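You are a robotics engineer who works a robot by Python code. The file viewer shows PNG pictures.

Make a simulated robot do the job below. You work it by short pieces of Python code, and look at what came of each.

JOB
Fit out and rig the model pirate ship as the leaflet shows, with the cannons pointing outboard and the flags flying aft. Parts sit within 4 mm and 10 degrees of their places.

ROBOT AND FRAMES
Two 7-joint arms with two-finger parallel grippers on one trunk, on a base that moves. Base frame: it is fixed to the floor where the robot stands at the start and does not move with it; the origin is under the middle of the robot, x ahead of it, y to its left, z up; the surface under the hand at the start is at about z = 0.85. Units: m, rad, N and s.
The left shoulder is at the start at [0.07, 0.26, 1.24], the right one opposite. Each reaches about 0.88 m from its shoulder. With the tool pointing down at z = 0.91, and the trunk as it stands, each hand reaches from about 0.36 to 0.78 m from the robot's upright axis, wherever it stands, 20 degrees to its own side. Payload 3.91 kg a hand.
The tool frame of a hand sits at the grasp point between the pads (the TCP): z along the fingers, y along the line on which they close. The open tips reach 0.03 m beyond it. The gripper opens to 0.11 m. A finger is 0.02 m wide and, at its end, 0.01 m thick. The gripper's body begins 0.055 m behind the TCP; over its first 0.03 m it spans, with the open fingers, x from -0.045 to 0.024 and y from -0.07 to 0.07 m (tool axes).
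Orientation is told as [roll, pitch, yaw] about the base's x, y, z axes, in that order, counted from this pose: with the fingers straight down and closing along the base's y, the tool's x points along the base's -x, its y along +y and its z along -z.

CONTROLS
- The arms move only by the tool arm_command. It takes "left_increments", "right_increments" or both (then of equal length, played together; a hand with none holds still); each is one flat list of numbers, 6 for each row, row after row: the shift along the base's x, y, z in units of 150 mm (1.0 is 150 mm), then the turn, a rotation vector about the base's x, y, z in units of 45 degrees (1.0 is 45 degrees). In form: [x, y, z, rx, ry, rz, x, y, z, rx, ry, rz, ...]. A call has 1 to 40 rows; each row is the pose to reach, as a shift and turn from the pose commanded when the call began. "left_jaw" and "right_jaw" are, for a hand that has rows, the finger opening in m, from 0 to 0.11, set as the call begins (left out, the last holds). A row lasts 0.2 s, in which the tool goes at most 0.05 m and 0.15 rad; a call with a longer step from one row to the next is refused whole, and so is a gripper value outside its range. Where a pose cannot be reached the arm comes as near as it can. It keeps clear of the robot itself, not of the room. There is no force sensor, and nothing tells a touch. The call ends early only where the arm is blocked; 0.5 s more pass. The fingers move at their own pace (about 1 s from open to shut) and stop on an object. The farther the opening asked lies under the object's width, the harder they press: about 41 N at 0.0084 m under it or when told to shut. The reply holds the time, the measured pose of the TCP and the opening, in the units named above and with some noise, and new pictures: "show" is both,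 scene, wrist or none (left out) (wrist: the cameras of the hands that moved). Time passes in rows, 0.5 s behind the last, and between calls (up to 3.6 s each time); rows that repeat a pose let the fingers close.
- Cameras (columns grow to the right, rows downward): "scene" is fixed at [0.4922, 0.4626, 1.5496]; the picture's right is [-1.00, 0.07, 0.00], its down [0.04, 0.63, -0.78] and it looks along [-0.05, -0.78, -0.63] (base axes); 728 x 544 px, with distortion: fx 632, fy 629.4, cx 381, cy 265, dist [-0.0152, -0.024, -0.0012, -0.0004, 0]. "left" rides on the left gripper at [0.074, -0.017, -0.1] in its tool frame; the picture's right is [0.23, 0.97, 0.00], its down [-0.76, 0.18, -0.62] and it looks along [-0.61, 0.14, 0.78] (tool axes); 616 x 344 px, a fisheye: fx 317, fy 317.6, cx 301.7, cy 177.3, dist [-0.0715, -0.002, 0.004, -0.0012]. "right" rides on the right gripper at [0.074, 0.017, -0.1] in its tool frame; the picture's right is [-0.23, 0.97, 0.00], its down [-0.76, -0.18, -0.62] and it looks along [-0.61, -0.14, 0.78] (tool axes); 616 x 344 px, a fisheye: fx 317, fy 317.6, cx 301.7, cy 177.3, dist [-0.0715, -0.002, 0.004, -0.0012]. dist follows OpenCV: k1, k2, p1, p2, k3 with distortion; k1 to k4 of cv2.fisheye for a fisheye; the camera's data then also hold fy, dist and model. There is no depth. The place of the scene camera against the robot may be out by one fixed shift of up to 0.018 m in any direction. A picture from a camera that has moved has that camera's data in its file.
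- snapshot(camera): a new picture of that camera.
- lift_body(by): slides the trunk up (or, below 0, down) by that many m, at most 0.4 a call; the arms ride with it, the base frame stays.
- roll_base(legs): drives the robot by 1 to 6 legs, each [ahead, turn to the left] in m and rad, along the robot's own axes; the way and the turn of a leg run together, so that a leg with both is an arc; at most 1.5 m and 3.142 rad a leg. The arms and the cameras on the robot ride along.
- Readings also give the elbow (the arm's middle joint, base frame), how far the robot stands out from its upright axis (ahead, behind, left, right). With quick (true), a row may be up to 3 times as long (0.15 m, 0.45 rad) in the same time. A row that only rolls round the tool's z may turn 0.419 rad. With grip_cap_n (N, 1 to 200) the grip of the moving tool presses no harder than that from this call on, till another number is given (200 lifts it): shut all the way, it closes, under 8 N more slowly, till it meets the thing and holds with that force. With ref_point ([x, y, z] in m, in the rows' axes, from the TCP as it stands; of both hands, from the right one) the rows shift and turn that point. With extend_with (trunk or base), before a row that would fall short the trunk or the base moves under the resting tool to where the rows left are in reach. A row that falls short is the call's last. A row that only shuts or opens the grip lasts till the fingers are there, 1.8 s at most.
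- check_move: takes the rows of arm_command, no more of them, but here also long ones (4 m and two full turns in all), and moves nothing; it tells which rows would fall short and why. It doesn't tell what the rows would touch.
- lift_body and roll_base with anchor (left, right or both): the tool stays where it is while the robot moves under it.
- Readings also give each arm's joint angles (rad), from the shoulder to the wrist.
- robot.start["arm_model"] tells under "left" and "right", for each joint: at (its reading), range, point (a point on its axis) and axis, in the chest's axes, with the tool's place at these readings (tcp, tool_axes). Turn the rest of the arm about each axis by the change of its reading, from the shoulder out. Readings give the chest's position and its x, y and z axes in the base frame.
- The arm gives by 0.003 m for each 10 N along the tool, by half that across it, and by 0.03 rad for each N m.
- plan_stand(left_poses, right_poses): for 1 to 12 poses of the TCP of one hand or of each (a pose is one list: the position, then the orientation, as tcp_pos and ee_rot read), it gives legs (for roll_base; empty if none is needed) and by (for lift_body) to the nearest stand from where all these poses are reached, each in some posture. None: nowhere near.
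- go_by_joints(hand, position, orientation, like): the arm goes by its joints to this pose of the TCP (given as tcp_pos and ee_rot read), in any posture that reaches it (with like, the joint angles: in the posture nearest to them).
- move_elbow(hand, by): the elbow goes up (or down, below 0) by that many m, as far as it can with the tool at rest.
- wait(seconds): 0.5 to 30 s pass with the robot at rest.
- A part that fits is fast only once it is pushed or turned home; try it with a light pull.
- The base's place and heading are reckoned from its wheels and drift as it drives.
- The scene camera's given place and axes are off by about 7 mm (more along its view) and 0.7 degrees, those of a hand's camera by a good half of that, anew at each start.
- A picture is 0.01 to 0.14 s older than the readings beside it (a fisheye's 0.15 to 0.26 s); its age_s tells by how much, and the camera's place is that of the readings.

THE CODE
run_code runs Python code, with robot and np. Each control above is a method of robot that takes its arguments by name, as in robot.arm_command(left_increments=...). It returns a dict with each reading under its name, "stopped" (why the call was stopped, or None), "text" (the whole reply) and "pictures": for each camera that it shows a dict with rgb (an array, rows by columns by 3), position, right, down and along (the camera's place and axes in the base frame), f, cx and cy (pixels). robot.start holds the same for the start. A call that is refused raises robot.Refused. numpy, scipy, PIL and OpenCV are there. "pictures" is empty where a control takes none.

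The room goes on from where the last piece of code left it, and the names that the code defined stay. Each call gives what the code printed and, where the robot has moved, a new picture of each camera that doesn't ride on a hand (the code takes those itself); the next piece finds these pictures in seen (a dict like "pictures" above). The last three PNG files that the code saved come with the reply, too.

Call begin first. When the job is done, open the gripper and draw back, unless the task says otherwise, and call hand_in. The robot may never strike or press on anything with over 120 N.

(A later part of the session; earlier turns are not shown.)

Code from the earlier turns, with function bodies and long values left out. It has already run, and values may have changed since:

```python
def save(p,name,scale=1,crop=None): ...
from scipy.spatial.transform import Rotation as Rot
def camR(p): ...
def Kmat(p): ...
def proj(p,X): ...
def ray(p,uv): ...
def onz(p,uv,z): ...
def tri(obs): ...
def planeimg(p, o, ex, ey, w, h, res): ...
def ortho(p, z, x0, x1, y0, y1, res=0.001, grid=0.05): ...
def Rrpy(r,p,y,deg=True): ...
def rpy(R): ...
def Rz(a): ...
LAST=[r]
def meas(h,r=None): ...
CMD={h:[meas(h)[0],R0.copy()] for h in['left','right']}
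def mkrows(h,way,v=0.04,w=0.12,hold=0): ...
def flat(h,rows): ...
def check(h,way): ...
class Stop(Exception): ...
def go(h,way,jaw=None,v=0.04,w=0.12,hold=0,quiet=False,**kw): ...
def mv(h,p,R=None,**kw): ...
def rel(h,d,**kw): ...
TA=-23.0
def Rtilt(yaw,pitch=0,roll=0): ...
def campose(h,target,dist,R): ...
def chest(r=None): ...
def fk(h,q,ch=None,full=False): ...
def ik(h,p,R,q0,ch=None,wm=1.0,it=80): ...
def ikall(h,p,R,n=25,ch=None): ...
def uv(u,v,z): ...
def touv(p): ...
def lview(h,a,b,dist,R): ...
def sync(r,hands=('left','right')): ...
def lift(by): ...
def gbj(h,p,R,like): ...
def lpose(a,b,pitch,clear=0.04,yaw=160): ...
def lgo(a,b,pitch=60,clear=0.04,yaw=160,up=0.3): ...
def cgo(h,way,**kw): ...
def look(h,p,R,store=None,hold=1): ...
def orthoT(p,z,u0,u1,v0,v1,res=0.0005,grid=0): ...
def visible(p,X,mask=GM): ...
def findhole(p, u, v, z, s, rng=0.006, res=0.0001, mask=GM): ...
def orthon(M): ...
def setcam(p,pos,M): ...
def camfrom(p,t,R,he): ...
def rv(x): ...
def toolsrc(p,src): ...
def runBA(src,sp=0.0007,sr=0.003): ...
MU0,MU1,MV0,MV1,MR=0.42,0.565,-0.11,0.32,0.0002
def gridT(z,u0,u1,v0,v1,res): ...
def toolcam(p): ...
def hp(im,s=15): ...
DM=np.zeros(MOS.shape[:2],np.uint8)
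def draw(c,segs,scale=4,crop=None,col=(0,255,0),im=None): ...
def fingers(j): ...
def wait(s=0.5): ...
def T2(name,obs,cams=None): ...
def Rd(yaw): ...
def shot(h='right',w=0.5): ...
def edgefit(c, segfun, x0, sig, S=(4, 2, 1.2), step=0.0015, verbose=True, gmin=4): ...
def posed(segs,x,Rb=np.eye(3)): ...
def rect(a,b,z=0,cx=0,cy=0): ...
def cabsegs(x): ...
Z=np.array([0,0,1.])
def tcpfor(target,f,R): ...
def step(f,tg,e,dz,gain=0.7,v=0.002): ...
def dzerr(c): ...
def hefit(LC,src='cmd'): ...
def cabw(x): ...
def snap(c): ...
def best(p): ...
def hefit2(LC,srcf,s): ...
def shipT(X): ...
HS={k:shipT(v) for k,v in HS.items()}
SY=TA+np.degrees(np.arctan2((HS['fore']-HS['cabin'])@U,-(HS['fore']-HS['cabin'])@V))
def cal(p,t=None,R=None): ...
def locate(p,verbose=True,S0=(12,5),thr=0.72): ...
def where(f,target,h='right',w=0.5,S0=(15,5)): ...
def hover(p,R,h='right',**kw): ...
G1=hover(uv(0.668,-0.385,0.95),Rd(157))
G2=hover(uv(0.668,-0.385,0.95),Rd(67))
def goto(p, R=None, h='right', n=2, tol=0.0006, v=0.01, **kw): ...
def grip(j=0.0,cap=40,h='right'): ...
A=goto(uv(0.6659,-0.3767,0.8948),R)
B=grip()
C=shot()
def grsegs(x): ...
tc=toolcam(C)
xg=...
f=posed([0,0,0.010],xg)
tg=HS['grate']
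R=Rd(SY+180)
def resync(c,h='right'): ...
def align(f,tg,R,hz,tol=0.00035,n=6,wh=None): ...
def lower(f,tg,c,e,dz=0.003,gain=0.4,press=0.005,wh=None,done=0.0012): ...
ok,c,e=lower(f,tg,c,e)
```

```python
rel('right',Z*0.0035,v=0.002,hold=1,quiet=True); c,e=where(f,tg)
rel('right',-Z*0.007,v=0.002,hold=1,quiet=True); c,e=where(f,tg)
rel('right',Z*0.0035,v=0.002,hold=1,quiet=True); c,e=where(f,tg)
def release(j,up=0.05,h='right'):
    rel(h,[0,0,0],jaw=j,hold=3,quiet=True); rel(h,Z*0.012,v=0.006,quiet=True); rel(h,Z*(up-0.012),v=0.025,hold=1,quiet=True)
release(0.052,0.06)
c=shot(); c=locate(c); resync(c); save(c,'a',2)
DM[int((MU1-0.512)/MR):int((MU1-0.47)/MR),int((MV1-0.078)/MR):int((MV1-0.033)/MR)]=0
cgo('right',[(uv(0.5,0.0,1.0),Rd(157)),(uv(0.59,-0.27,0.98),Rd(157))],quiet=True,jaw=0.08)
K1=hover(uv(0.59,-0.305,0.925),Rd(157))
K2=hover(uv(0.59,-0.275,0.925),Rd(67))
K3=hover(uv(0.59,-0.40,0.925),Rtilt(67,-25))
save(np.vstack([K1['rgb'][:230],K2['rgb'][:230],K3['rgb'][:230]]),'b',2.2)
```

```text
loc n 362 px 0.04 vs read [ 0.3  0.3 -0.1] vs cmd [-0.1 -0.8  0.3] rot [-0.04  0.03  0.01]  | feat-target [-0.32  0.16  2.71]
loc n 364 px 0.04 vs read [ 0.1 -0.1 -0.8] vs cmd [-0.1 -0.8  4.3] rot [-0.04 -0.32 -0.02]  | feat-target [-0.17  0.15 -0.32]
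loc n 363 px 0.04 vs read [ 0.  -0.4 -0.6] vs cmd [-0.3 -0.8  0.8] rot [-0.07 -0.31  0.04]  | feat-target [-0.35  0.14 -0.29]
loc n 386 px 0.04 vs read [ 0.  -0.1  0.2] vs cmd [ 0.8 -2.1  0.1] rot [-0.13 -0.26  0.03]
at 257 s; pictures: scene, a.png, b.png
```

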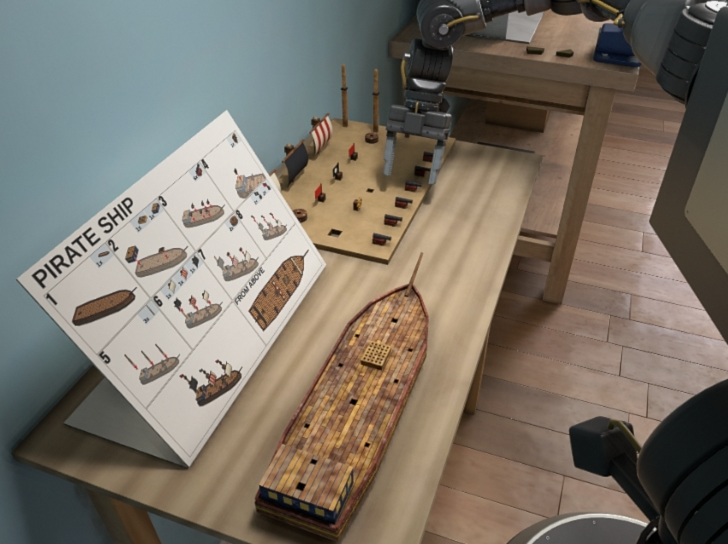

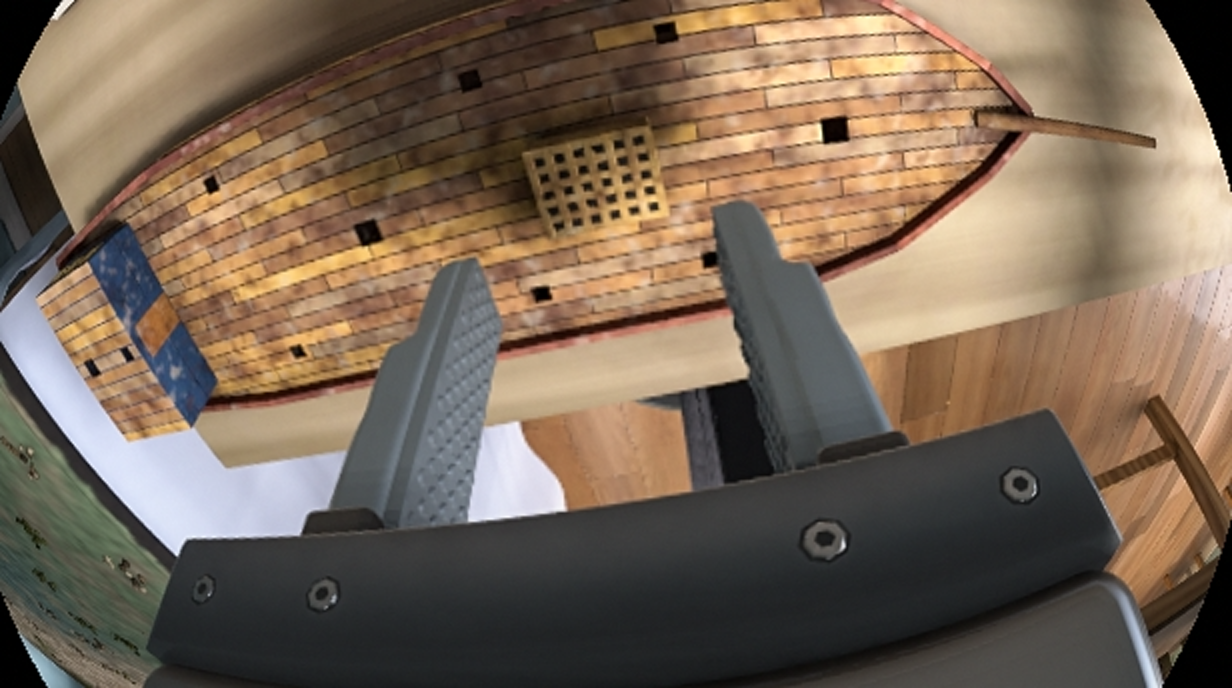

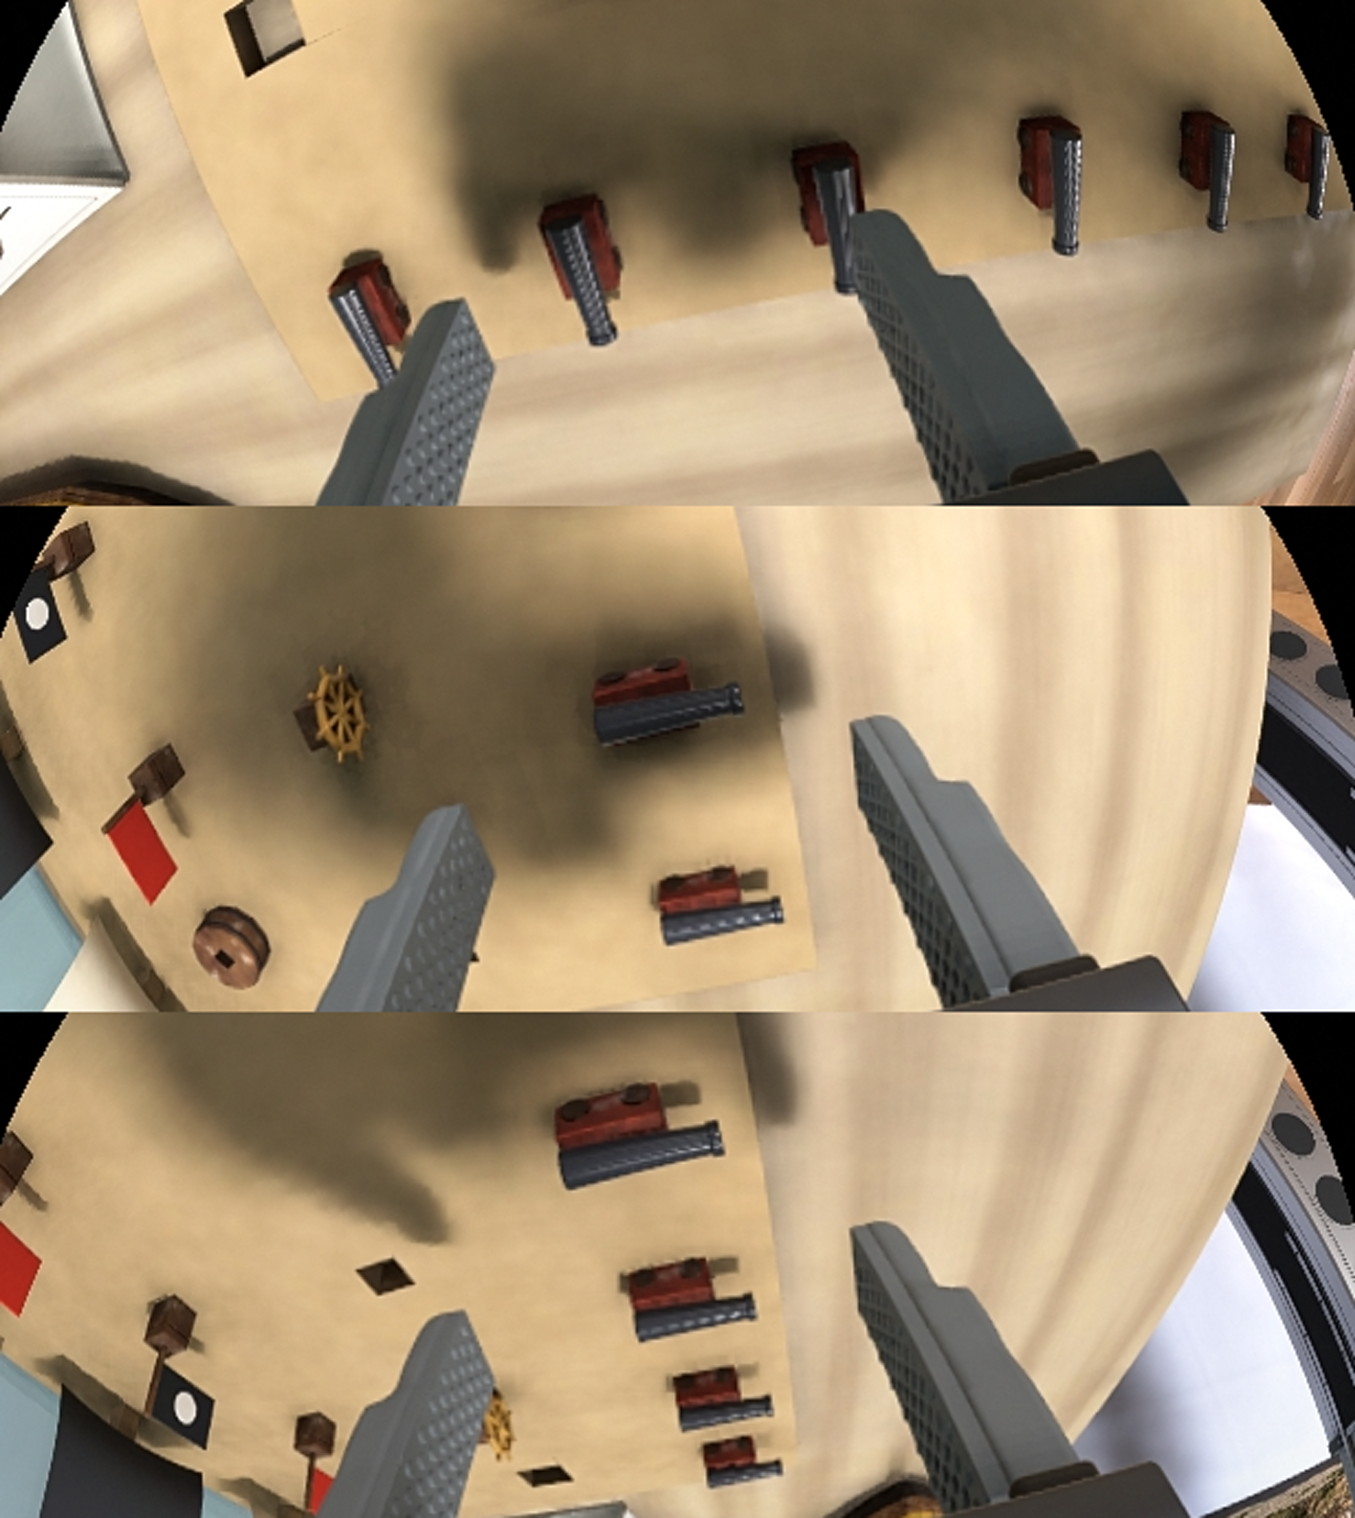

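```python
ZT=0.862
save(np.vstack([orthoT(K1,0.874,0.555,0.625,-0.44,-0.20,0.00016,0.01),orthoT(K2,0.874,0.555,0.625,-0.44,-0.20,0.00016,0.01),orthoT(K3,0.874,0.555,0.625,-0.44,-0.20,0.00016,0.01)]),'a')
save(np.hstack([draw(K1,[],10,(230,75,300,165)),draw(K1,[],10,(445,40,515,130))]),'b')
save(np.hstack([draw(K2,[],9,(260,55,345,120)),draw(K3,[],9,(245,22,330,87))]),'c')
```

```text
at 257 s; pictures: a.png, b.png, c.png
```

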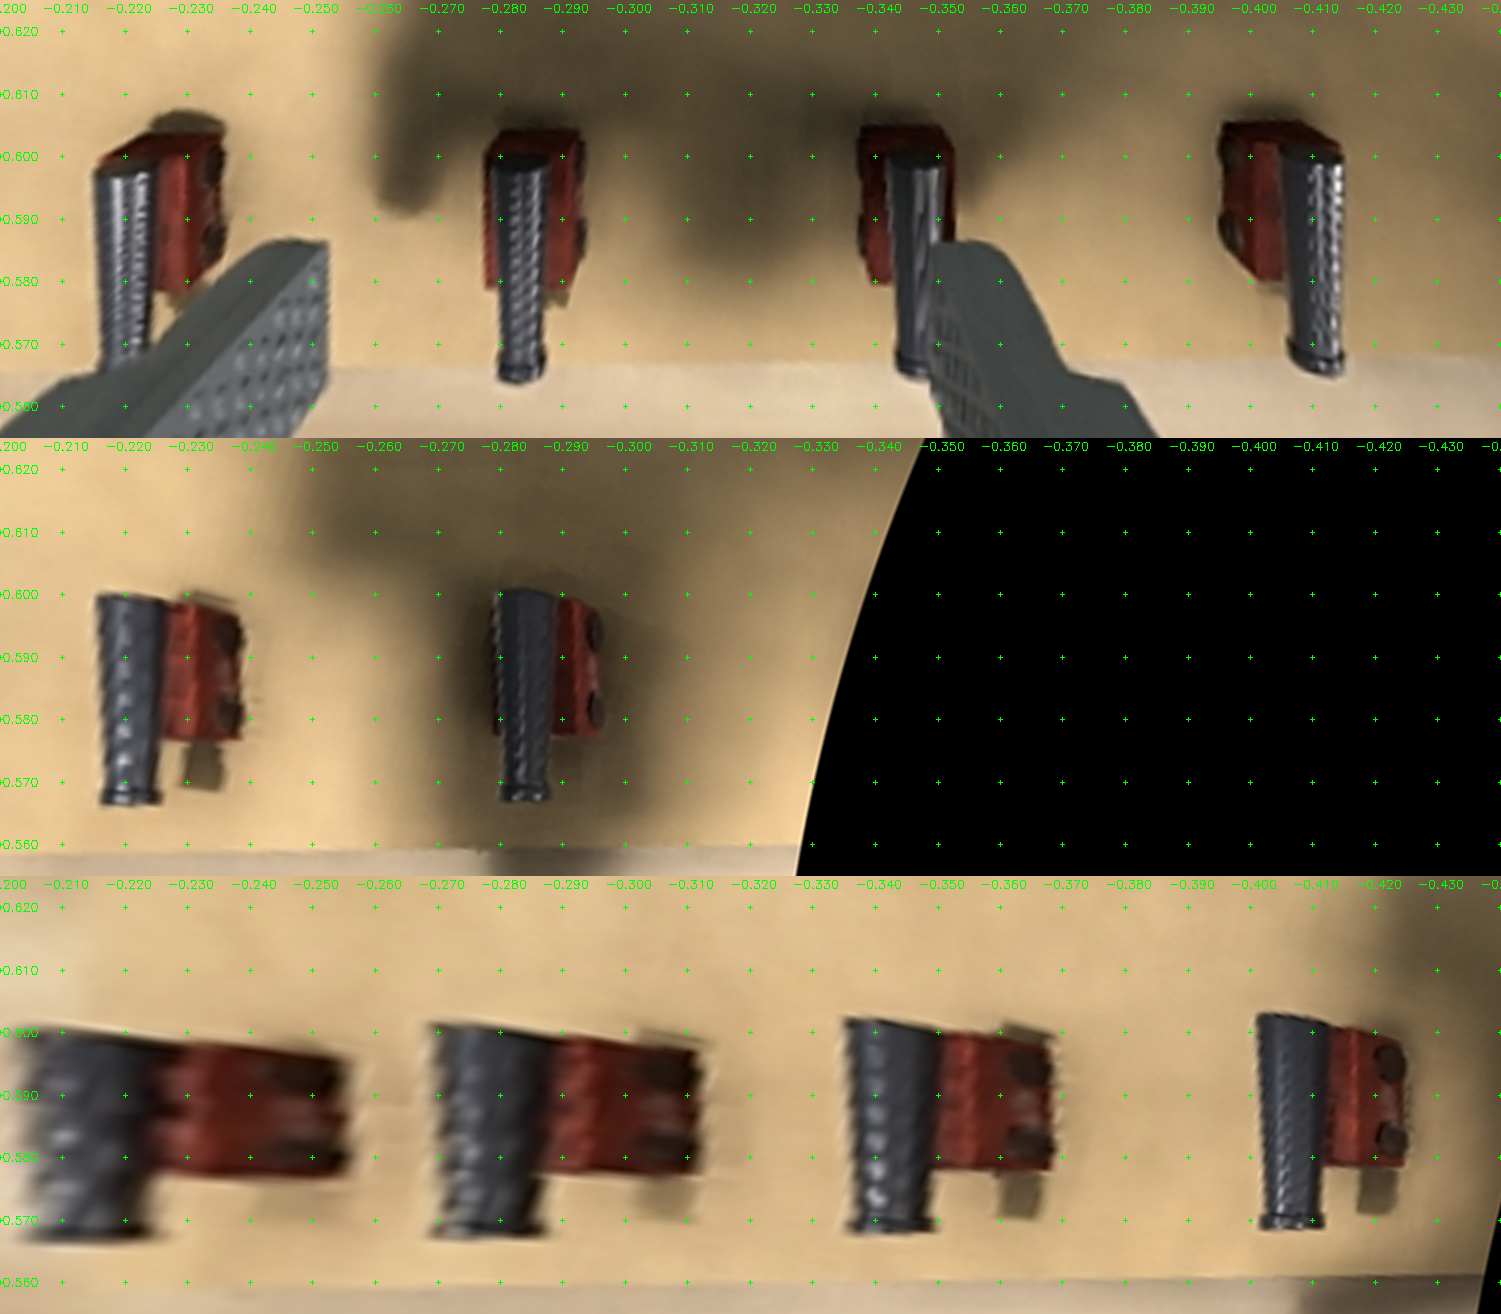

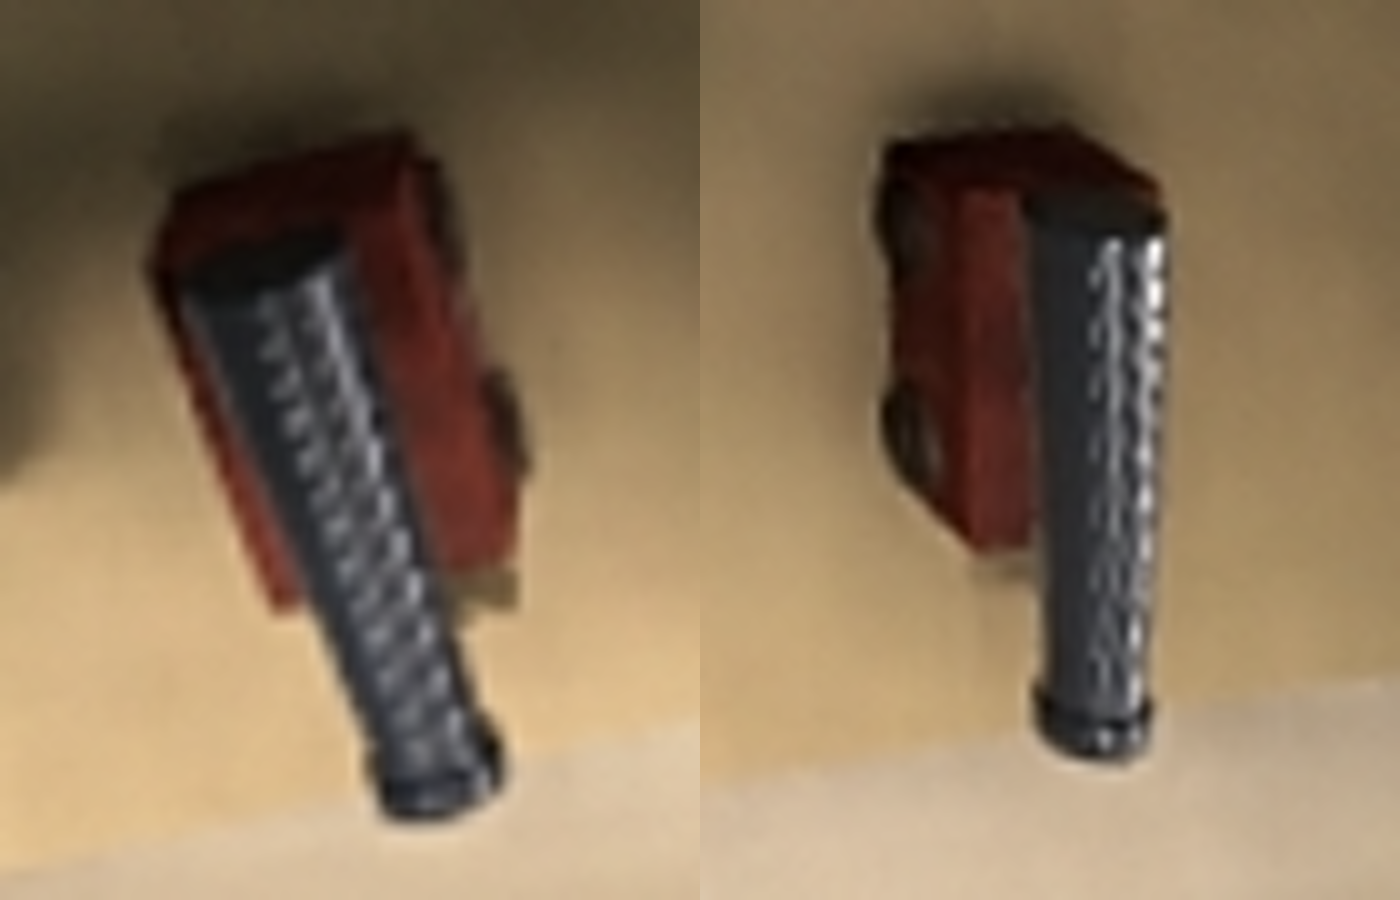

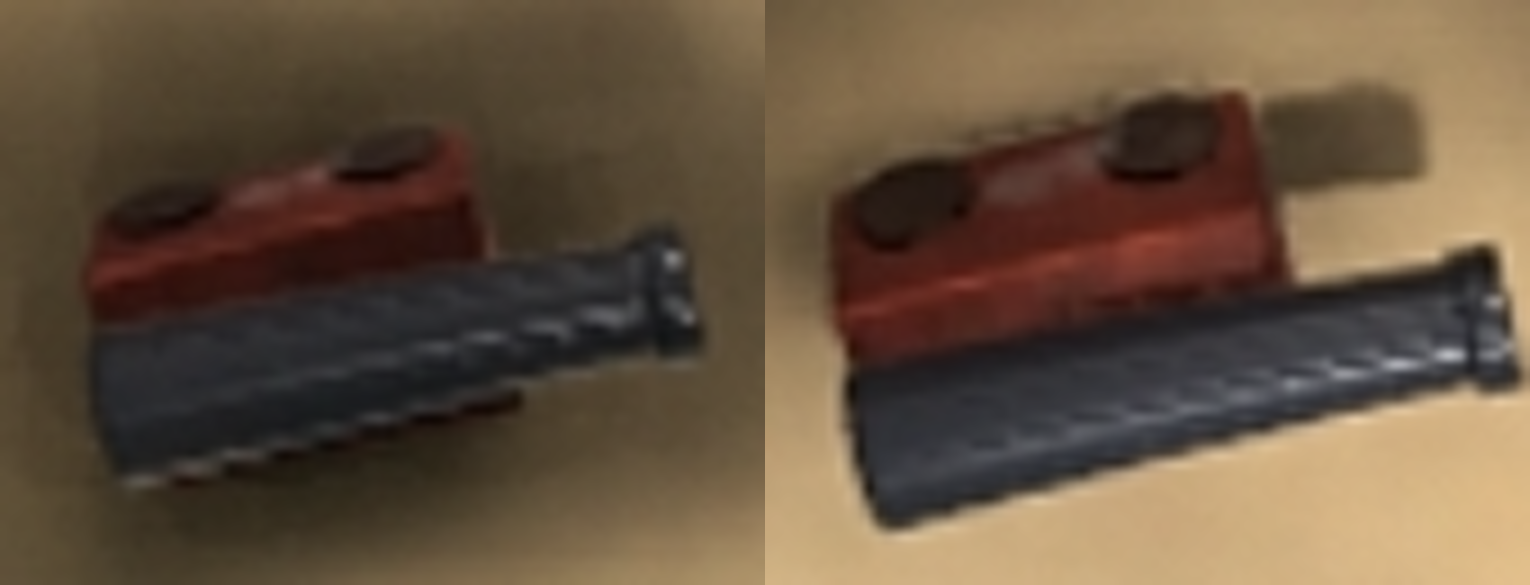

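```python
def boxedges(L,W,H,camloc,barrel=True):
    # local frame: z up, origin bottom centre; camloc = camera in local frame
    s=[]; cx,cy,cz=camloc; a,b=L/2,W/2
    fx=1 if cx>a else (-1 if cx<-a else 0); fy=1 if cy>b else (-1 if cy<-b else 0)
    if fx:
        s+=[((fx*a,-b,0),(fx*a,b,0))]
        for y in(-b,b): s+=[((fx*a,y,H*0.0),(fx*a,y,H))]
    if fy:
        if not barrel: s+=[((-a,fy*b,0),(a,fy*b,0))]
        else: s+=[((-0.002,fy*b,0),(0.002,fy*b,0))]
        for x in(-a,a): s+=[((x,fy*b,0),(x,fy*b,H))]
    if barrel:
        for y in ([fy] if abs(cy)>0.04 else [-1,1]):
            s+=[((-a,y*b,H),(a,y*b,H))]
            for x in(-a,a): s+=[((x,y*b,H),(x,y*(b-0.002),H))]
    else: s+=rect(L,W,H)
    return s
RT=Rz(TA)
views=[(K1,[1,2,3,4]),(K2,[0,1]),(K3,[1,2,3]),(G1,[1,2,3]),(G2,[1,3])]
def canpos(x,i): return uv(x[0]+x[2]*(i-2),x[1]-x[3]*(i-2),x[4])
x0=np.array([0.589,-0.3465,0.0007,0.0615,0.862,0.022,0.013,0.011]+[0]*15)
def cansegs(x,j):
    c,idx=views[j]; out=[]
    for i in idx:
        loc=RT.T@(c['position']-canpos(x0,i))
        out+=list(np.array(boxedges(x[5],x[6],x[7],loc))@Rz(TA+0.7).T+canpos(x,i)+x[8+3*j:11+3*j])
    return out
xk=edgefit([v[0] for v in views],cansegs,x0,[.002,.002,.001,.001,.002,.001,.001,.002]+[0.0004]*15,S=(2.5,1.5,1.0),step=0.0008,gmin=3)
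save(np.vstack([draw(K1,cansegs(xk,0),4,(230,30,590,170)),draw(K2,cansegs(xk,1),4,(130,60,490,210)),draw(K3,cansegs(xk,2),4,(130,20,490,200))]),'a')
```

```text
edgefit n 1253 med px 0.22 x [ 589.66 -346.24    0.72   62.33  861.62   22.03   13.86   10.08    0.1     0.06    0.64   -0.07    0.14   -1.17   -0.28   -0.14    0.56   -0.25   -0.05
    0.02    0.52   -0.01   -0.05]
at 257 s; pictures: a.png
```

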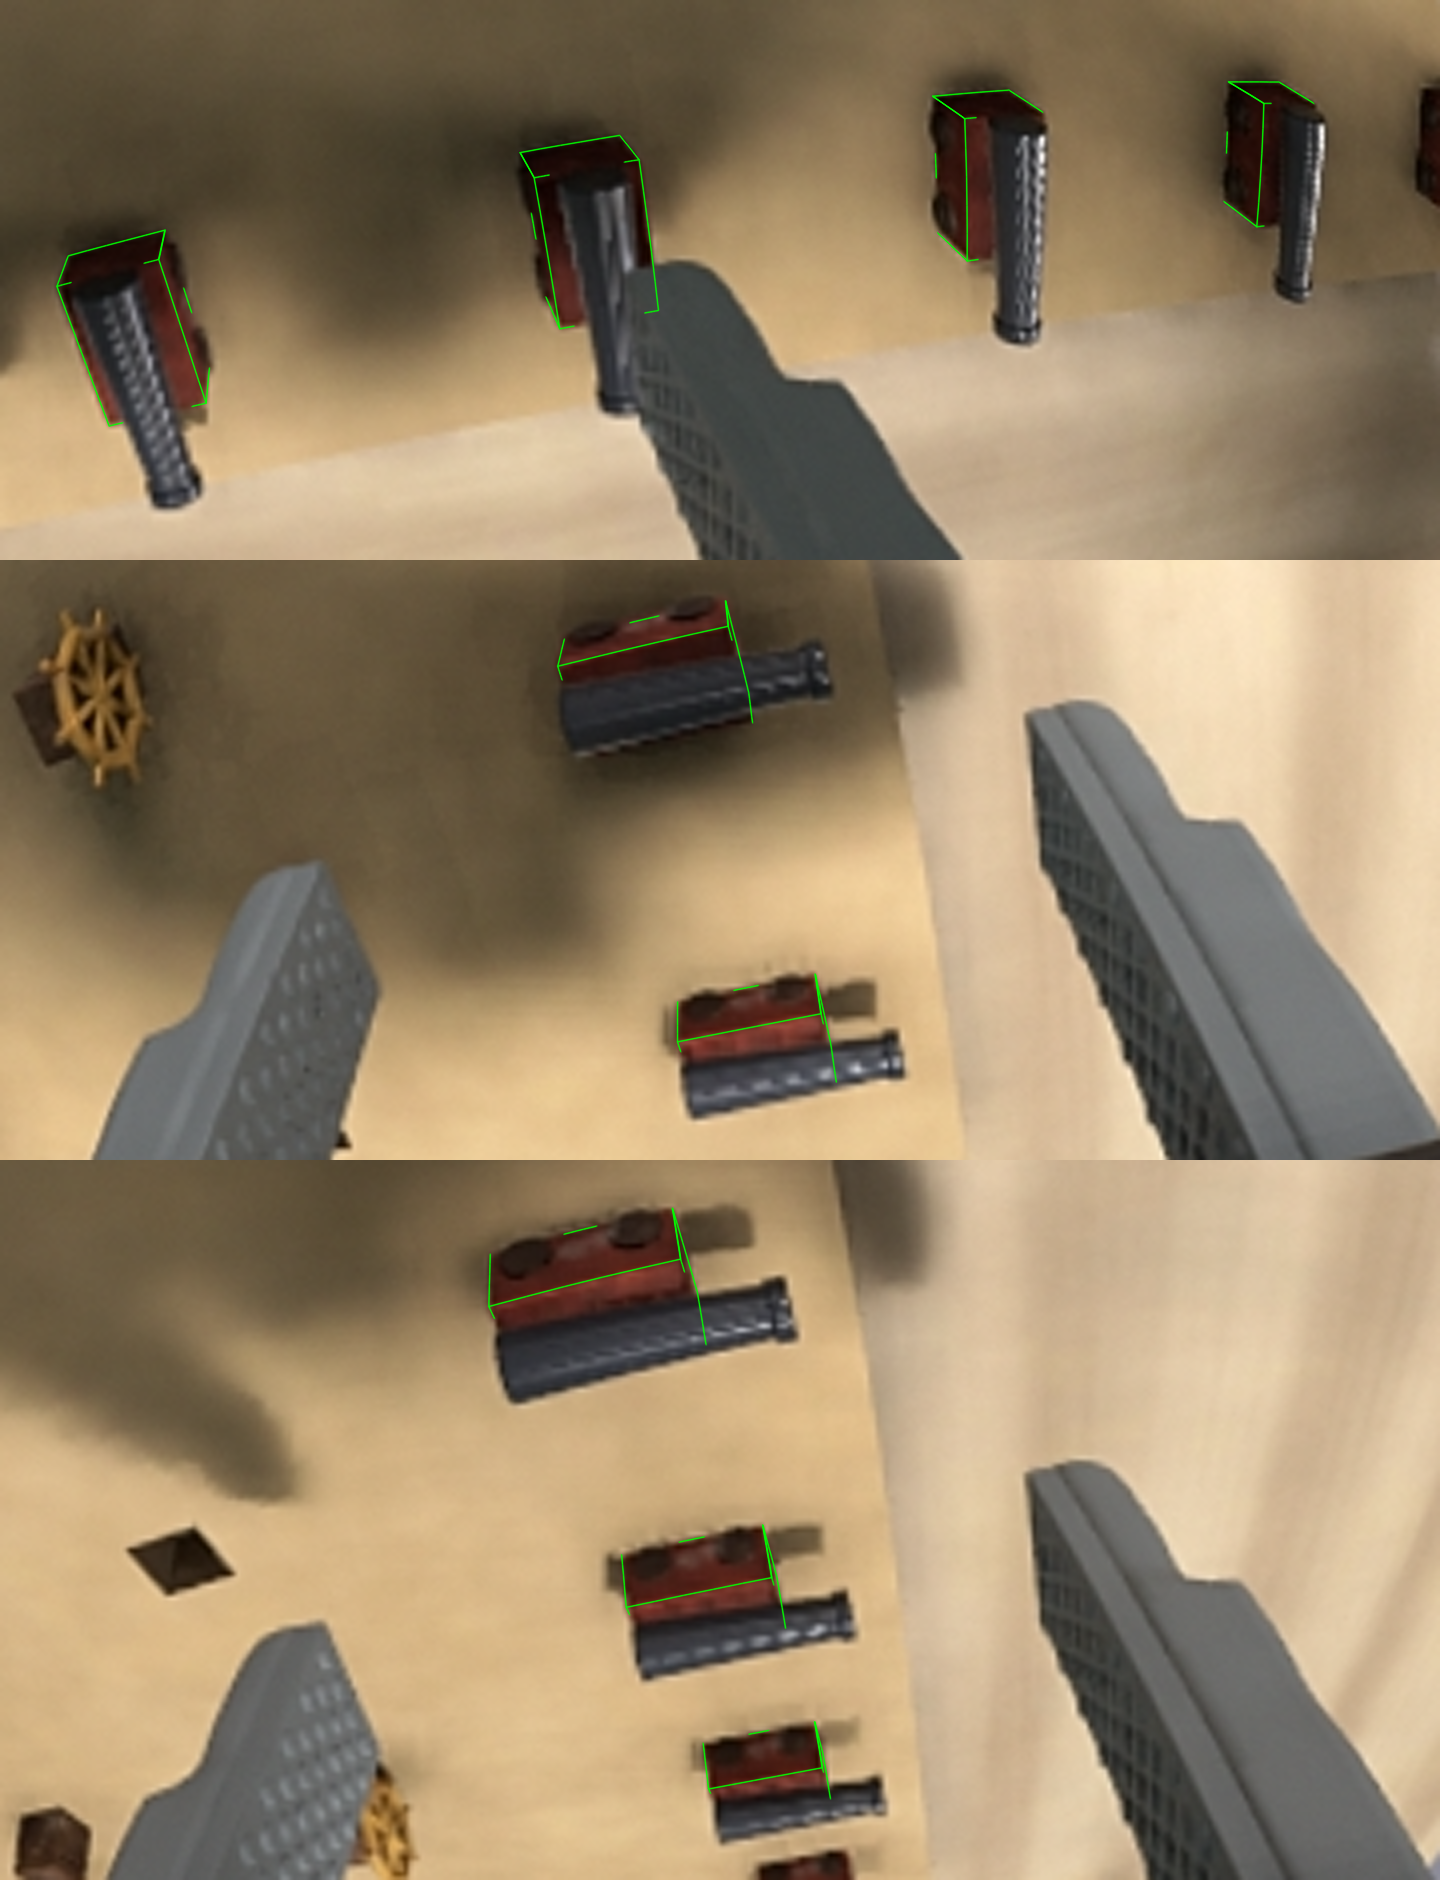

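```python
def canw(i): return uv(0.58966+0.00072*(i-2),-0.34624-0.0622*(i-2),ZT)
RF=np.diag([1.,-1,-1])  # part frame (z up, x to camera) -> tool frame
def can_in_hand_segs(x):
    a,b,H=0.011,0.007,0.010
    s=[((a,-b,0),(a,b,0)),((a,-b,0),(a,-b,H)),((a,b,0),(a,b,H)),((a,-b,H),(a,-b+0.002,H)),((a,b,H),(a,b-0.002,H)),((-a,-b,H),(-a,-b+0.002,H)),((-a,b,H),(-a,b-0.002,H)),((-a,b,H),(a,b,H))]
    return posed(s,x,RF)
def pickcan(i):
    R=Rd(157.7); P=canw(i)
    cgo('right',[(P+Z*0.075,R)],jaw=0.034,quiet=True)
    A=goto(P+Z*0.056,R,n=1); resync(A)
    loc=RT.T@(A['position']-P)
    sg=lambda x: np.array(boxedges(0.022,0.014,0.010,loc))@Rz(TA+0.7).T+P+x
    d=edgefit(A,sg,[0,0,0],[.001,.001,.0003],S=(3,1.5),step=0.0006,gmin=3); print('tray offset',touv(d)*1000)
    P=P+np.array([d[0],d[1],0])*0.7
    A=goto(P+Z*0.0327,R,v=0.008)
    B=grip()
    rel('right',Z*0.014,v=0.004,quiet=True); rel('right',Z*0.04,v=0.02,hold=2,quiet=True)
    C=shot(); resync(C)
    t,Rr=B['tool']; f0=Rr.T@(P-t); print('expected in hand',f0*1000)
    return B,C,f0
cgo('right',[(uv(0.59,-0.3,0.97),Rd(157))],quiet=True)
B,C,f0=pickcan(0)
tc=toolcam(C)
xi=edgefit(tc,can_in_hand_segs,np.r_[f0,0,0,0],[.001,.0005,.0003,.005,.02,.01],S=(2.5,1.5,1),step=0.0005,gmin=3)
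save(np.hstack([draw(toolcam(k),can_in_hand_segs(xi),7,(250,50,350,190)) for k in(B,C)]),'a')
save(orthoT(C,ZT,0.57,0.61,-0.245,-0.2,0.00006,0.005),'b')
```

```text
goto err [-0.9  0.9  0.2] jaw 0.0337
edgefit n 168 med px 0.31 x [ 0.34 -0.42 -0.09]
tray offset [ 0.4732 -0.2507 -0.0859]
goto err [0.2 0.2 0.5] jaw 0.0337
grip 0.0128
expected in hand [-0.1212 -0.1206 32.9445]
edgefit n 102 med px 0.21 x [ 0.28  0.03 32.34  3.82 40.62  3.28]
at 272 s; pictures: scene, a.png, b.png
```

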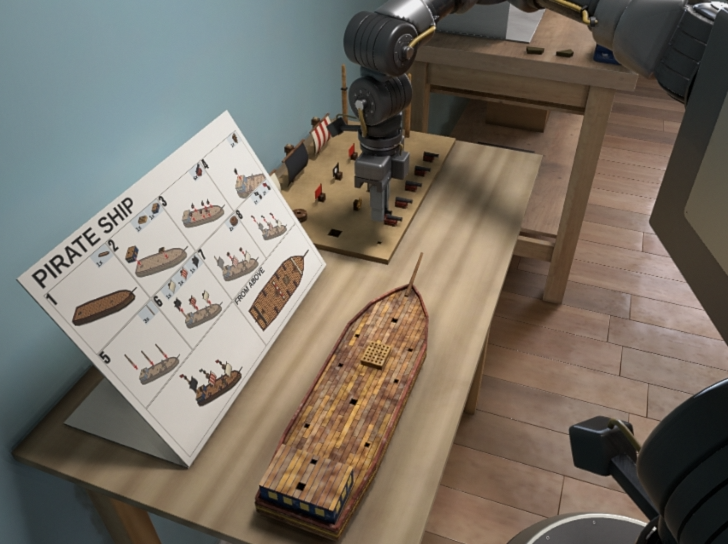

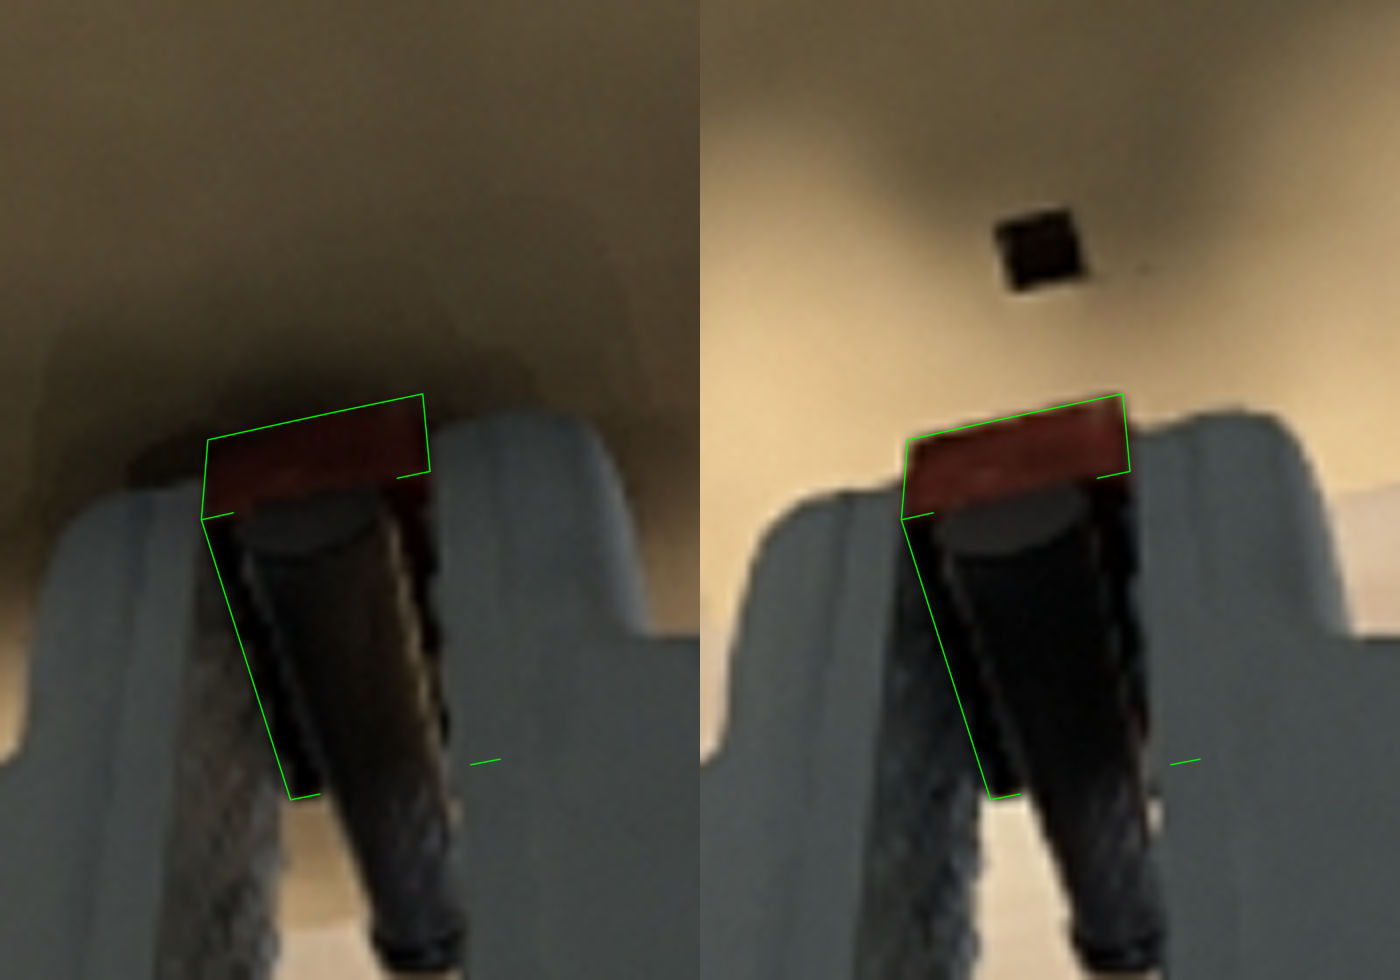

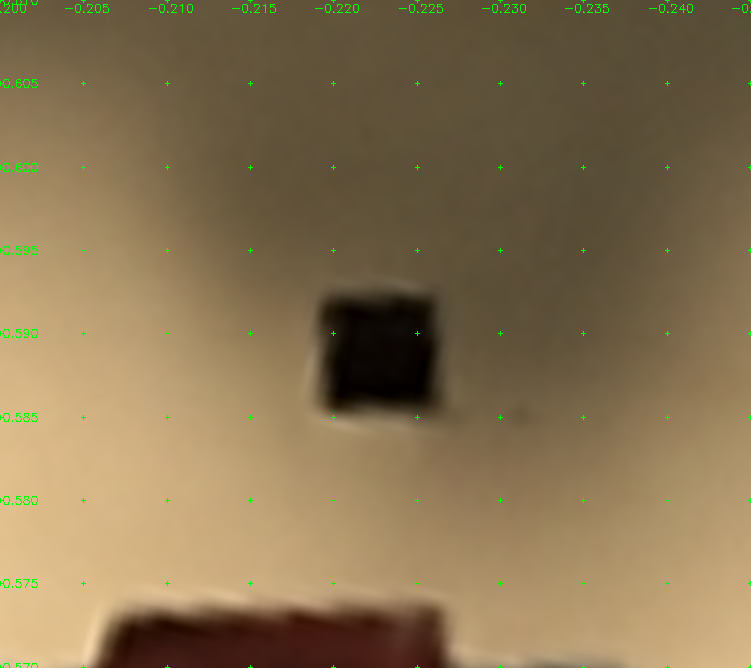

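```python
def align(f,tg,R,hz,tol=0.0003,n=7,wh=None):
    wh=wh or where
    for k in range(n):
        c,e=wh(f,tg)
        if e is None: raise Stop()
        resync(c)
        ra=np.linalg.norm(Rot.from_matrix(R@c['tool'][1].T).as_rotvec())
        if (np.abs(e[:2]).max()<tol and abs(e[2]-hz)<0.0012 and (ra<0.009 or k>2)) or k==n-1: return c,e
        g=0.9 if k==0 else 0.7
        Rn=c['tool'][1]
        if ra>=0.009 and k<=2: Rn=rv(0.7*Rot.from_matrix(R@Rn.T).as_rotvec())@Rn
        P=tg+e-g*(e-Z*hz)
        mv('right',P-Rn@np.array(f),Rn,v=0.005,hold=2,quiet=True)
def fitcan(C,f0):
    xi=edgefit(toolcam(C),can_in_hand_segs,np.r_[f0,0,0,0],[.001,.0005,.0002,.003,.002,.005],S=(2.5,1.5,1),step=0.0005,gmin=3)
    return xi
xi=fitcan(C,f0); f=np.array([(xi[0]+f0[0])/2,0,(xi[2]+f0[2])/2]); print(f)
tg=HS['s1']; R=Rd(SY+180)
cgo('right',[(uv(0.56,-0.2,0.99),R),(uv(0.46,-0.05,0.99),R),(tcpfor(tg+Z*0.05,f,R),R)],quiet=True)
cgo('right',[(tcpfor(tg+Z*0.016,f,R),R)],v=0.02,hold=2,quiet=True)
c,e=align(f,tg,R,0.011)
ok,c,e=lower(f,tg,c,e,dz=0.0025)
fitcan(c,f0)
save(c,'a',2)
```

```text
edgefit n 99 med px 0.28 x [-0.06  0.01 32.65  1.6   0.39  2.64]
[-0.0001  0.      0.0328]
loc n 172 px 0.06 vs read [ 0.4 -0.1 -0.7] vs cmd [ 2.   1.7 -0.4] rot [0.09 0.04 0.48]  | feat-target [ 1.96  1.76 15.61]
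loc n 166 px 0.05 vs read [-0.2  0.5 -0.8] vs cmd [-0.  -0.1  0.5] rot [ 0.01  0.01 -0.02]  | feat-target [ 0.15  0.1  11.96]
loc n 164 px 0.06 vs read [ 0.3 -0.2 -0.7] vs cmd [-0.3  0.3 -0.3] rot [-0.    0.01  0.02]  | feat-target [-0.17  0.38  9.18]
loc n 160 px 0.05 vs read [-0.5 -0.4 -0.6] vs cmd [-1.1  0.5 -1.2] rot [ 0.   -0.    0.01]  | feat-target [-0.91  0.38  5.78]
loc n 162 px 0.05 vs read [-0.4 -0.5 -0.8] vs cmd [-0.7 -0.1 -1.1] rot [ 0.11 -0.01  0.02]  | feat-target [-0.15 -0.33  3.36]
loc n 161 px 0.05 vs read [ 0.1 -0.2 -1. ] vs cmd [-0.9 -0.3 -0.8] rot [ 0.12 -0.03  0.  ]  | feat-target [-0.26 -0.33  1.16]
loc n 163 px 0.06 vs read [ 0.4  0.2 -0.1] vs cmd [-0.7 -0.5  0.2] rot [ 0.15  0.08 -0.  ]  | feat-target [-0.09 -0.34 -0.33]
loc n 163 px 0.06 vs read [ 0.6 -0.3 -0.4] vs cmd [-0.9 -0.6  2.7] rot [ 0.22 -0.05 -0.04]  | feat-target [-0.13 -0.34 -0.35]
loc n 162 px 0.06 vs read [ 1.2 -0.2 -0.3] vs cmd [-0.9 -0.6  5. ] rot [ 0.25 -0.07 -0.04]  | feat-target [-0.18 -0.34 -0.37]
loc n 162 px 0.06 vs read [ 1.1 -0.4 -0.2] vs cmd [-0.9 -0.6  0.8] rot [ 0.14  0.03 -0.  ]  | feat-target [-0.19 -0.33 -0.35]
SEATED -0.35
edgefit n 97 med px 0.28 x [-0.05  0.09 32.93  1.46  0.48 -4.42]
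at 288 s; pictures: scene, a.png
```

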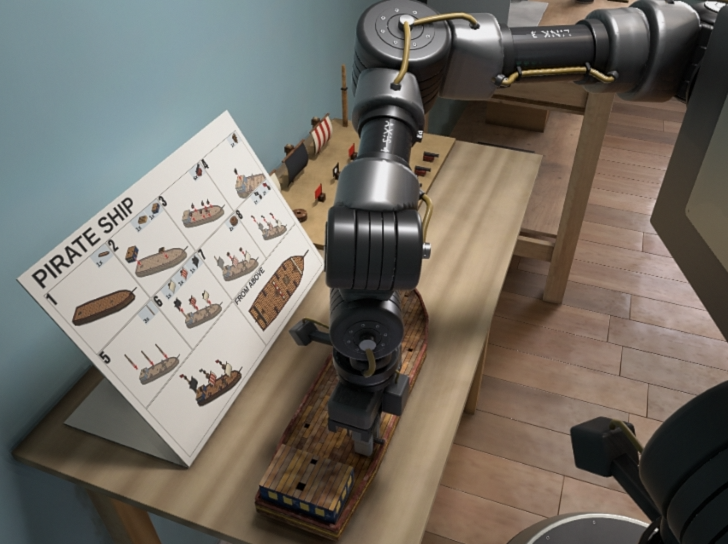

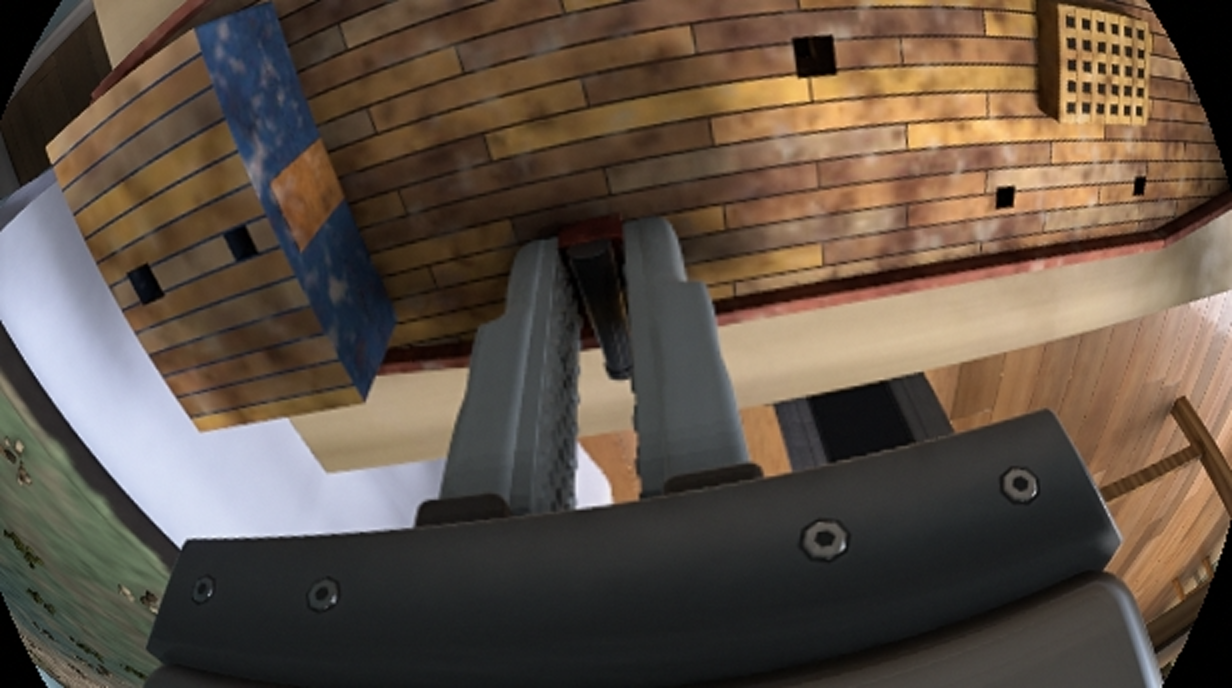

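```python
def maskdeck(u0,u1,v0,v1): DM[max(0,int((MU1-u1)/MR)):int((MU1-u0)/MR),max(0,int((MV1-v1)/MR)):int((MV1-v0)/MR)]=0
def finishcan(key):
    release(0.03,0.06)
    c=shot(); c=locate(c); print(); resync(c)
    u,v,_=touv(HS[key]); maskdeck(u-0.012,u+0.012,v-0.008,v+0.008)
    return c
def docan(i,key):
    global f,tg,c,e
    R=Rd(157)
    cgo('right',[(uv(0.49,0.02,0.99),None),(uv(0.49,0.0,0.99),R),(uv(0.56,-0.2,0.99),R),(canw(i)+Z*0.1,R)],quiet=True)
    B,C,f0=pickcan(i)
    if not 0.0115<LAST[0]['right_gripper_width']<0.0142: raise Stop()
    xi=fitcan(C,f0); f=np.array([0.7*xi[0]+0.3*f0[0],0,(xi[2]+f0[2])/2-0.0003]); print('f',f)
    tg=HS[key]; R=Rd(SY+180)
    way=[(canw(i)+Z*0.11,R),(uv(0.56,-0.2,0.99),R),(uv(0.49,0.0,0.99),R)]
    if key[0]=='p':
        way+=[(uv(0.49,0.03,0.99),Rd(SY+270))]; R=Rd(SY+360); way+=[(uv(0.50,0.06,0.99),R)]
    cgo('right',way+[(tcpfor(tg+Z*0.05,f,R),R)],quiet=True)
    cgo('right',[(tcpfor(tg+Z*0.017,f,R),R)],v=0.02,hold=2,quiet=True)
    c,e=align(f,tg,R,0.0095)
    ok,c,e=lower(f,tg,c,e,dz=0.003)
    return ok,C
a=finishcan('s1')
ok,C=docan(1,'s2')
if ok: b=finishcan('s2'); save(np.vstack([a['rgb'],b['rgb']]),'a',2)
```

```text
loc n 177 px 0.04 vs read [-0.2 -0.5 -1.1] vs cmd [-0.  -1.  -1.6] rot [ 0.06  0.03 -0.49]
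goto err [ 0.3 -0.5  0.6] jaw 0.0337
edgefit n 171 med px 0.20 x [ 0.2  -0.35 -0.27]
tray offset [ 0.3191 -0.2472 -0.2657]
goto err [0.4 0.4 0.3] jaw 0.0337
grip 0.0125
expected in hand [ 0.0758  0.6025 33.871 ]
edgefit n 102 med px 0.23 x [-0.63  0.18 33.81 -2.02  0.23 -2.06]
f [-0.0004  0.      0.0335]
loc n 281 px 0.04 vs read [ 0.9 -0.1 -0.2] vs cmd [ 1.   1.1 -1. ] rot [-0.23 -0.09  0.28]  | feat-target [ 1.06  0.95 16.01]
loc n 276 px 0.04 vs read [0.5 0.  0.4] vs cmd [-0.4  0.1  0. ] rot [-0.01 -0.03 -0.47]  | feat-target [-0.32  0.15 10.16]
loc n 272 px 0.04 vs read [ 0.3  0.4 -0.2] vs cmd [-0.1  0.4 -0.5] rot [-0.01  0.02  0.02]  | feat-target [-0.33  0.45  6.65]
loc n 276 px 0.05 vs read [ 0.3 -0.4 -0.5] vs cmd [ 0.1 -0.   0.1] rot [-0.    0.04  0.02]  | feat-target [ 0.03 -0.11  4.26]
loc n 273 px 0.05 vs read [ 0.9  0.2 -0.9] vs cmd [ 0.1  0.2 -0.5] rot [-0.01  0.02  0.01]  | feat-target [-0.03  0.18  0.62]
loc n 272 px 0.05 vs read [ 0.8  0.7 -0.5] vs cmd [ 0.1 -0.2  1.6] rot [0.1  0.06 0.01]  | feat-target [-0.01 -0.24 -0.2 ]
loc n 272 px 0.05 vs read [ 0.7  0.8 -0.5] vs cmd [ 0.1 -0.3  4.9] rot [ 0.24  0.04 -0.01]  | feat-target [-0.02 -0.23 -0.27]
loc n 272 px 0.05 vs read [ 0.5  0.8 -0.6] vs cmd [ 0.1 -0.1  0.9] rot [-0.02  0.04  0.01]  | feat-target [-0.02 -0.22 -0.12]
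SEATED -0.12
loc n 267 px 0.04 vs read [-0.1 -0.1  0.1] vs cmd [ 0.3 -1.6  0.5] rot [-0.02  0.02 -0.  ]
at 323 s; pictures: scene, a.png
```

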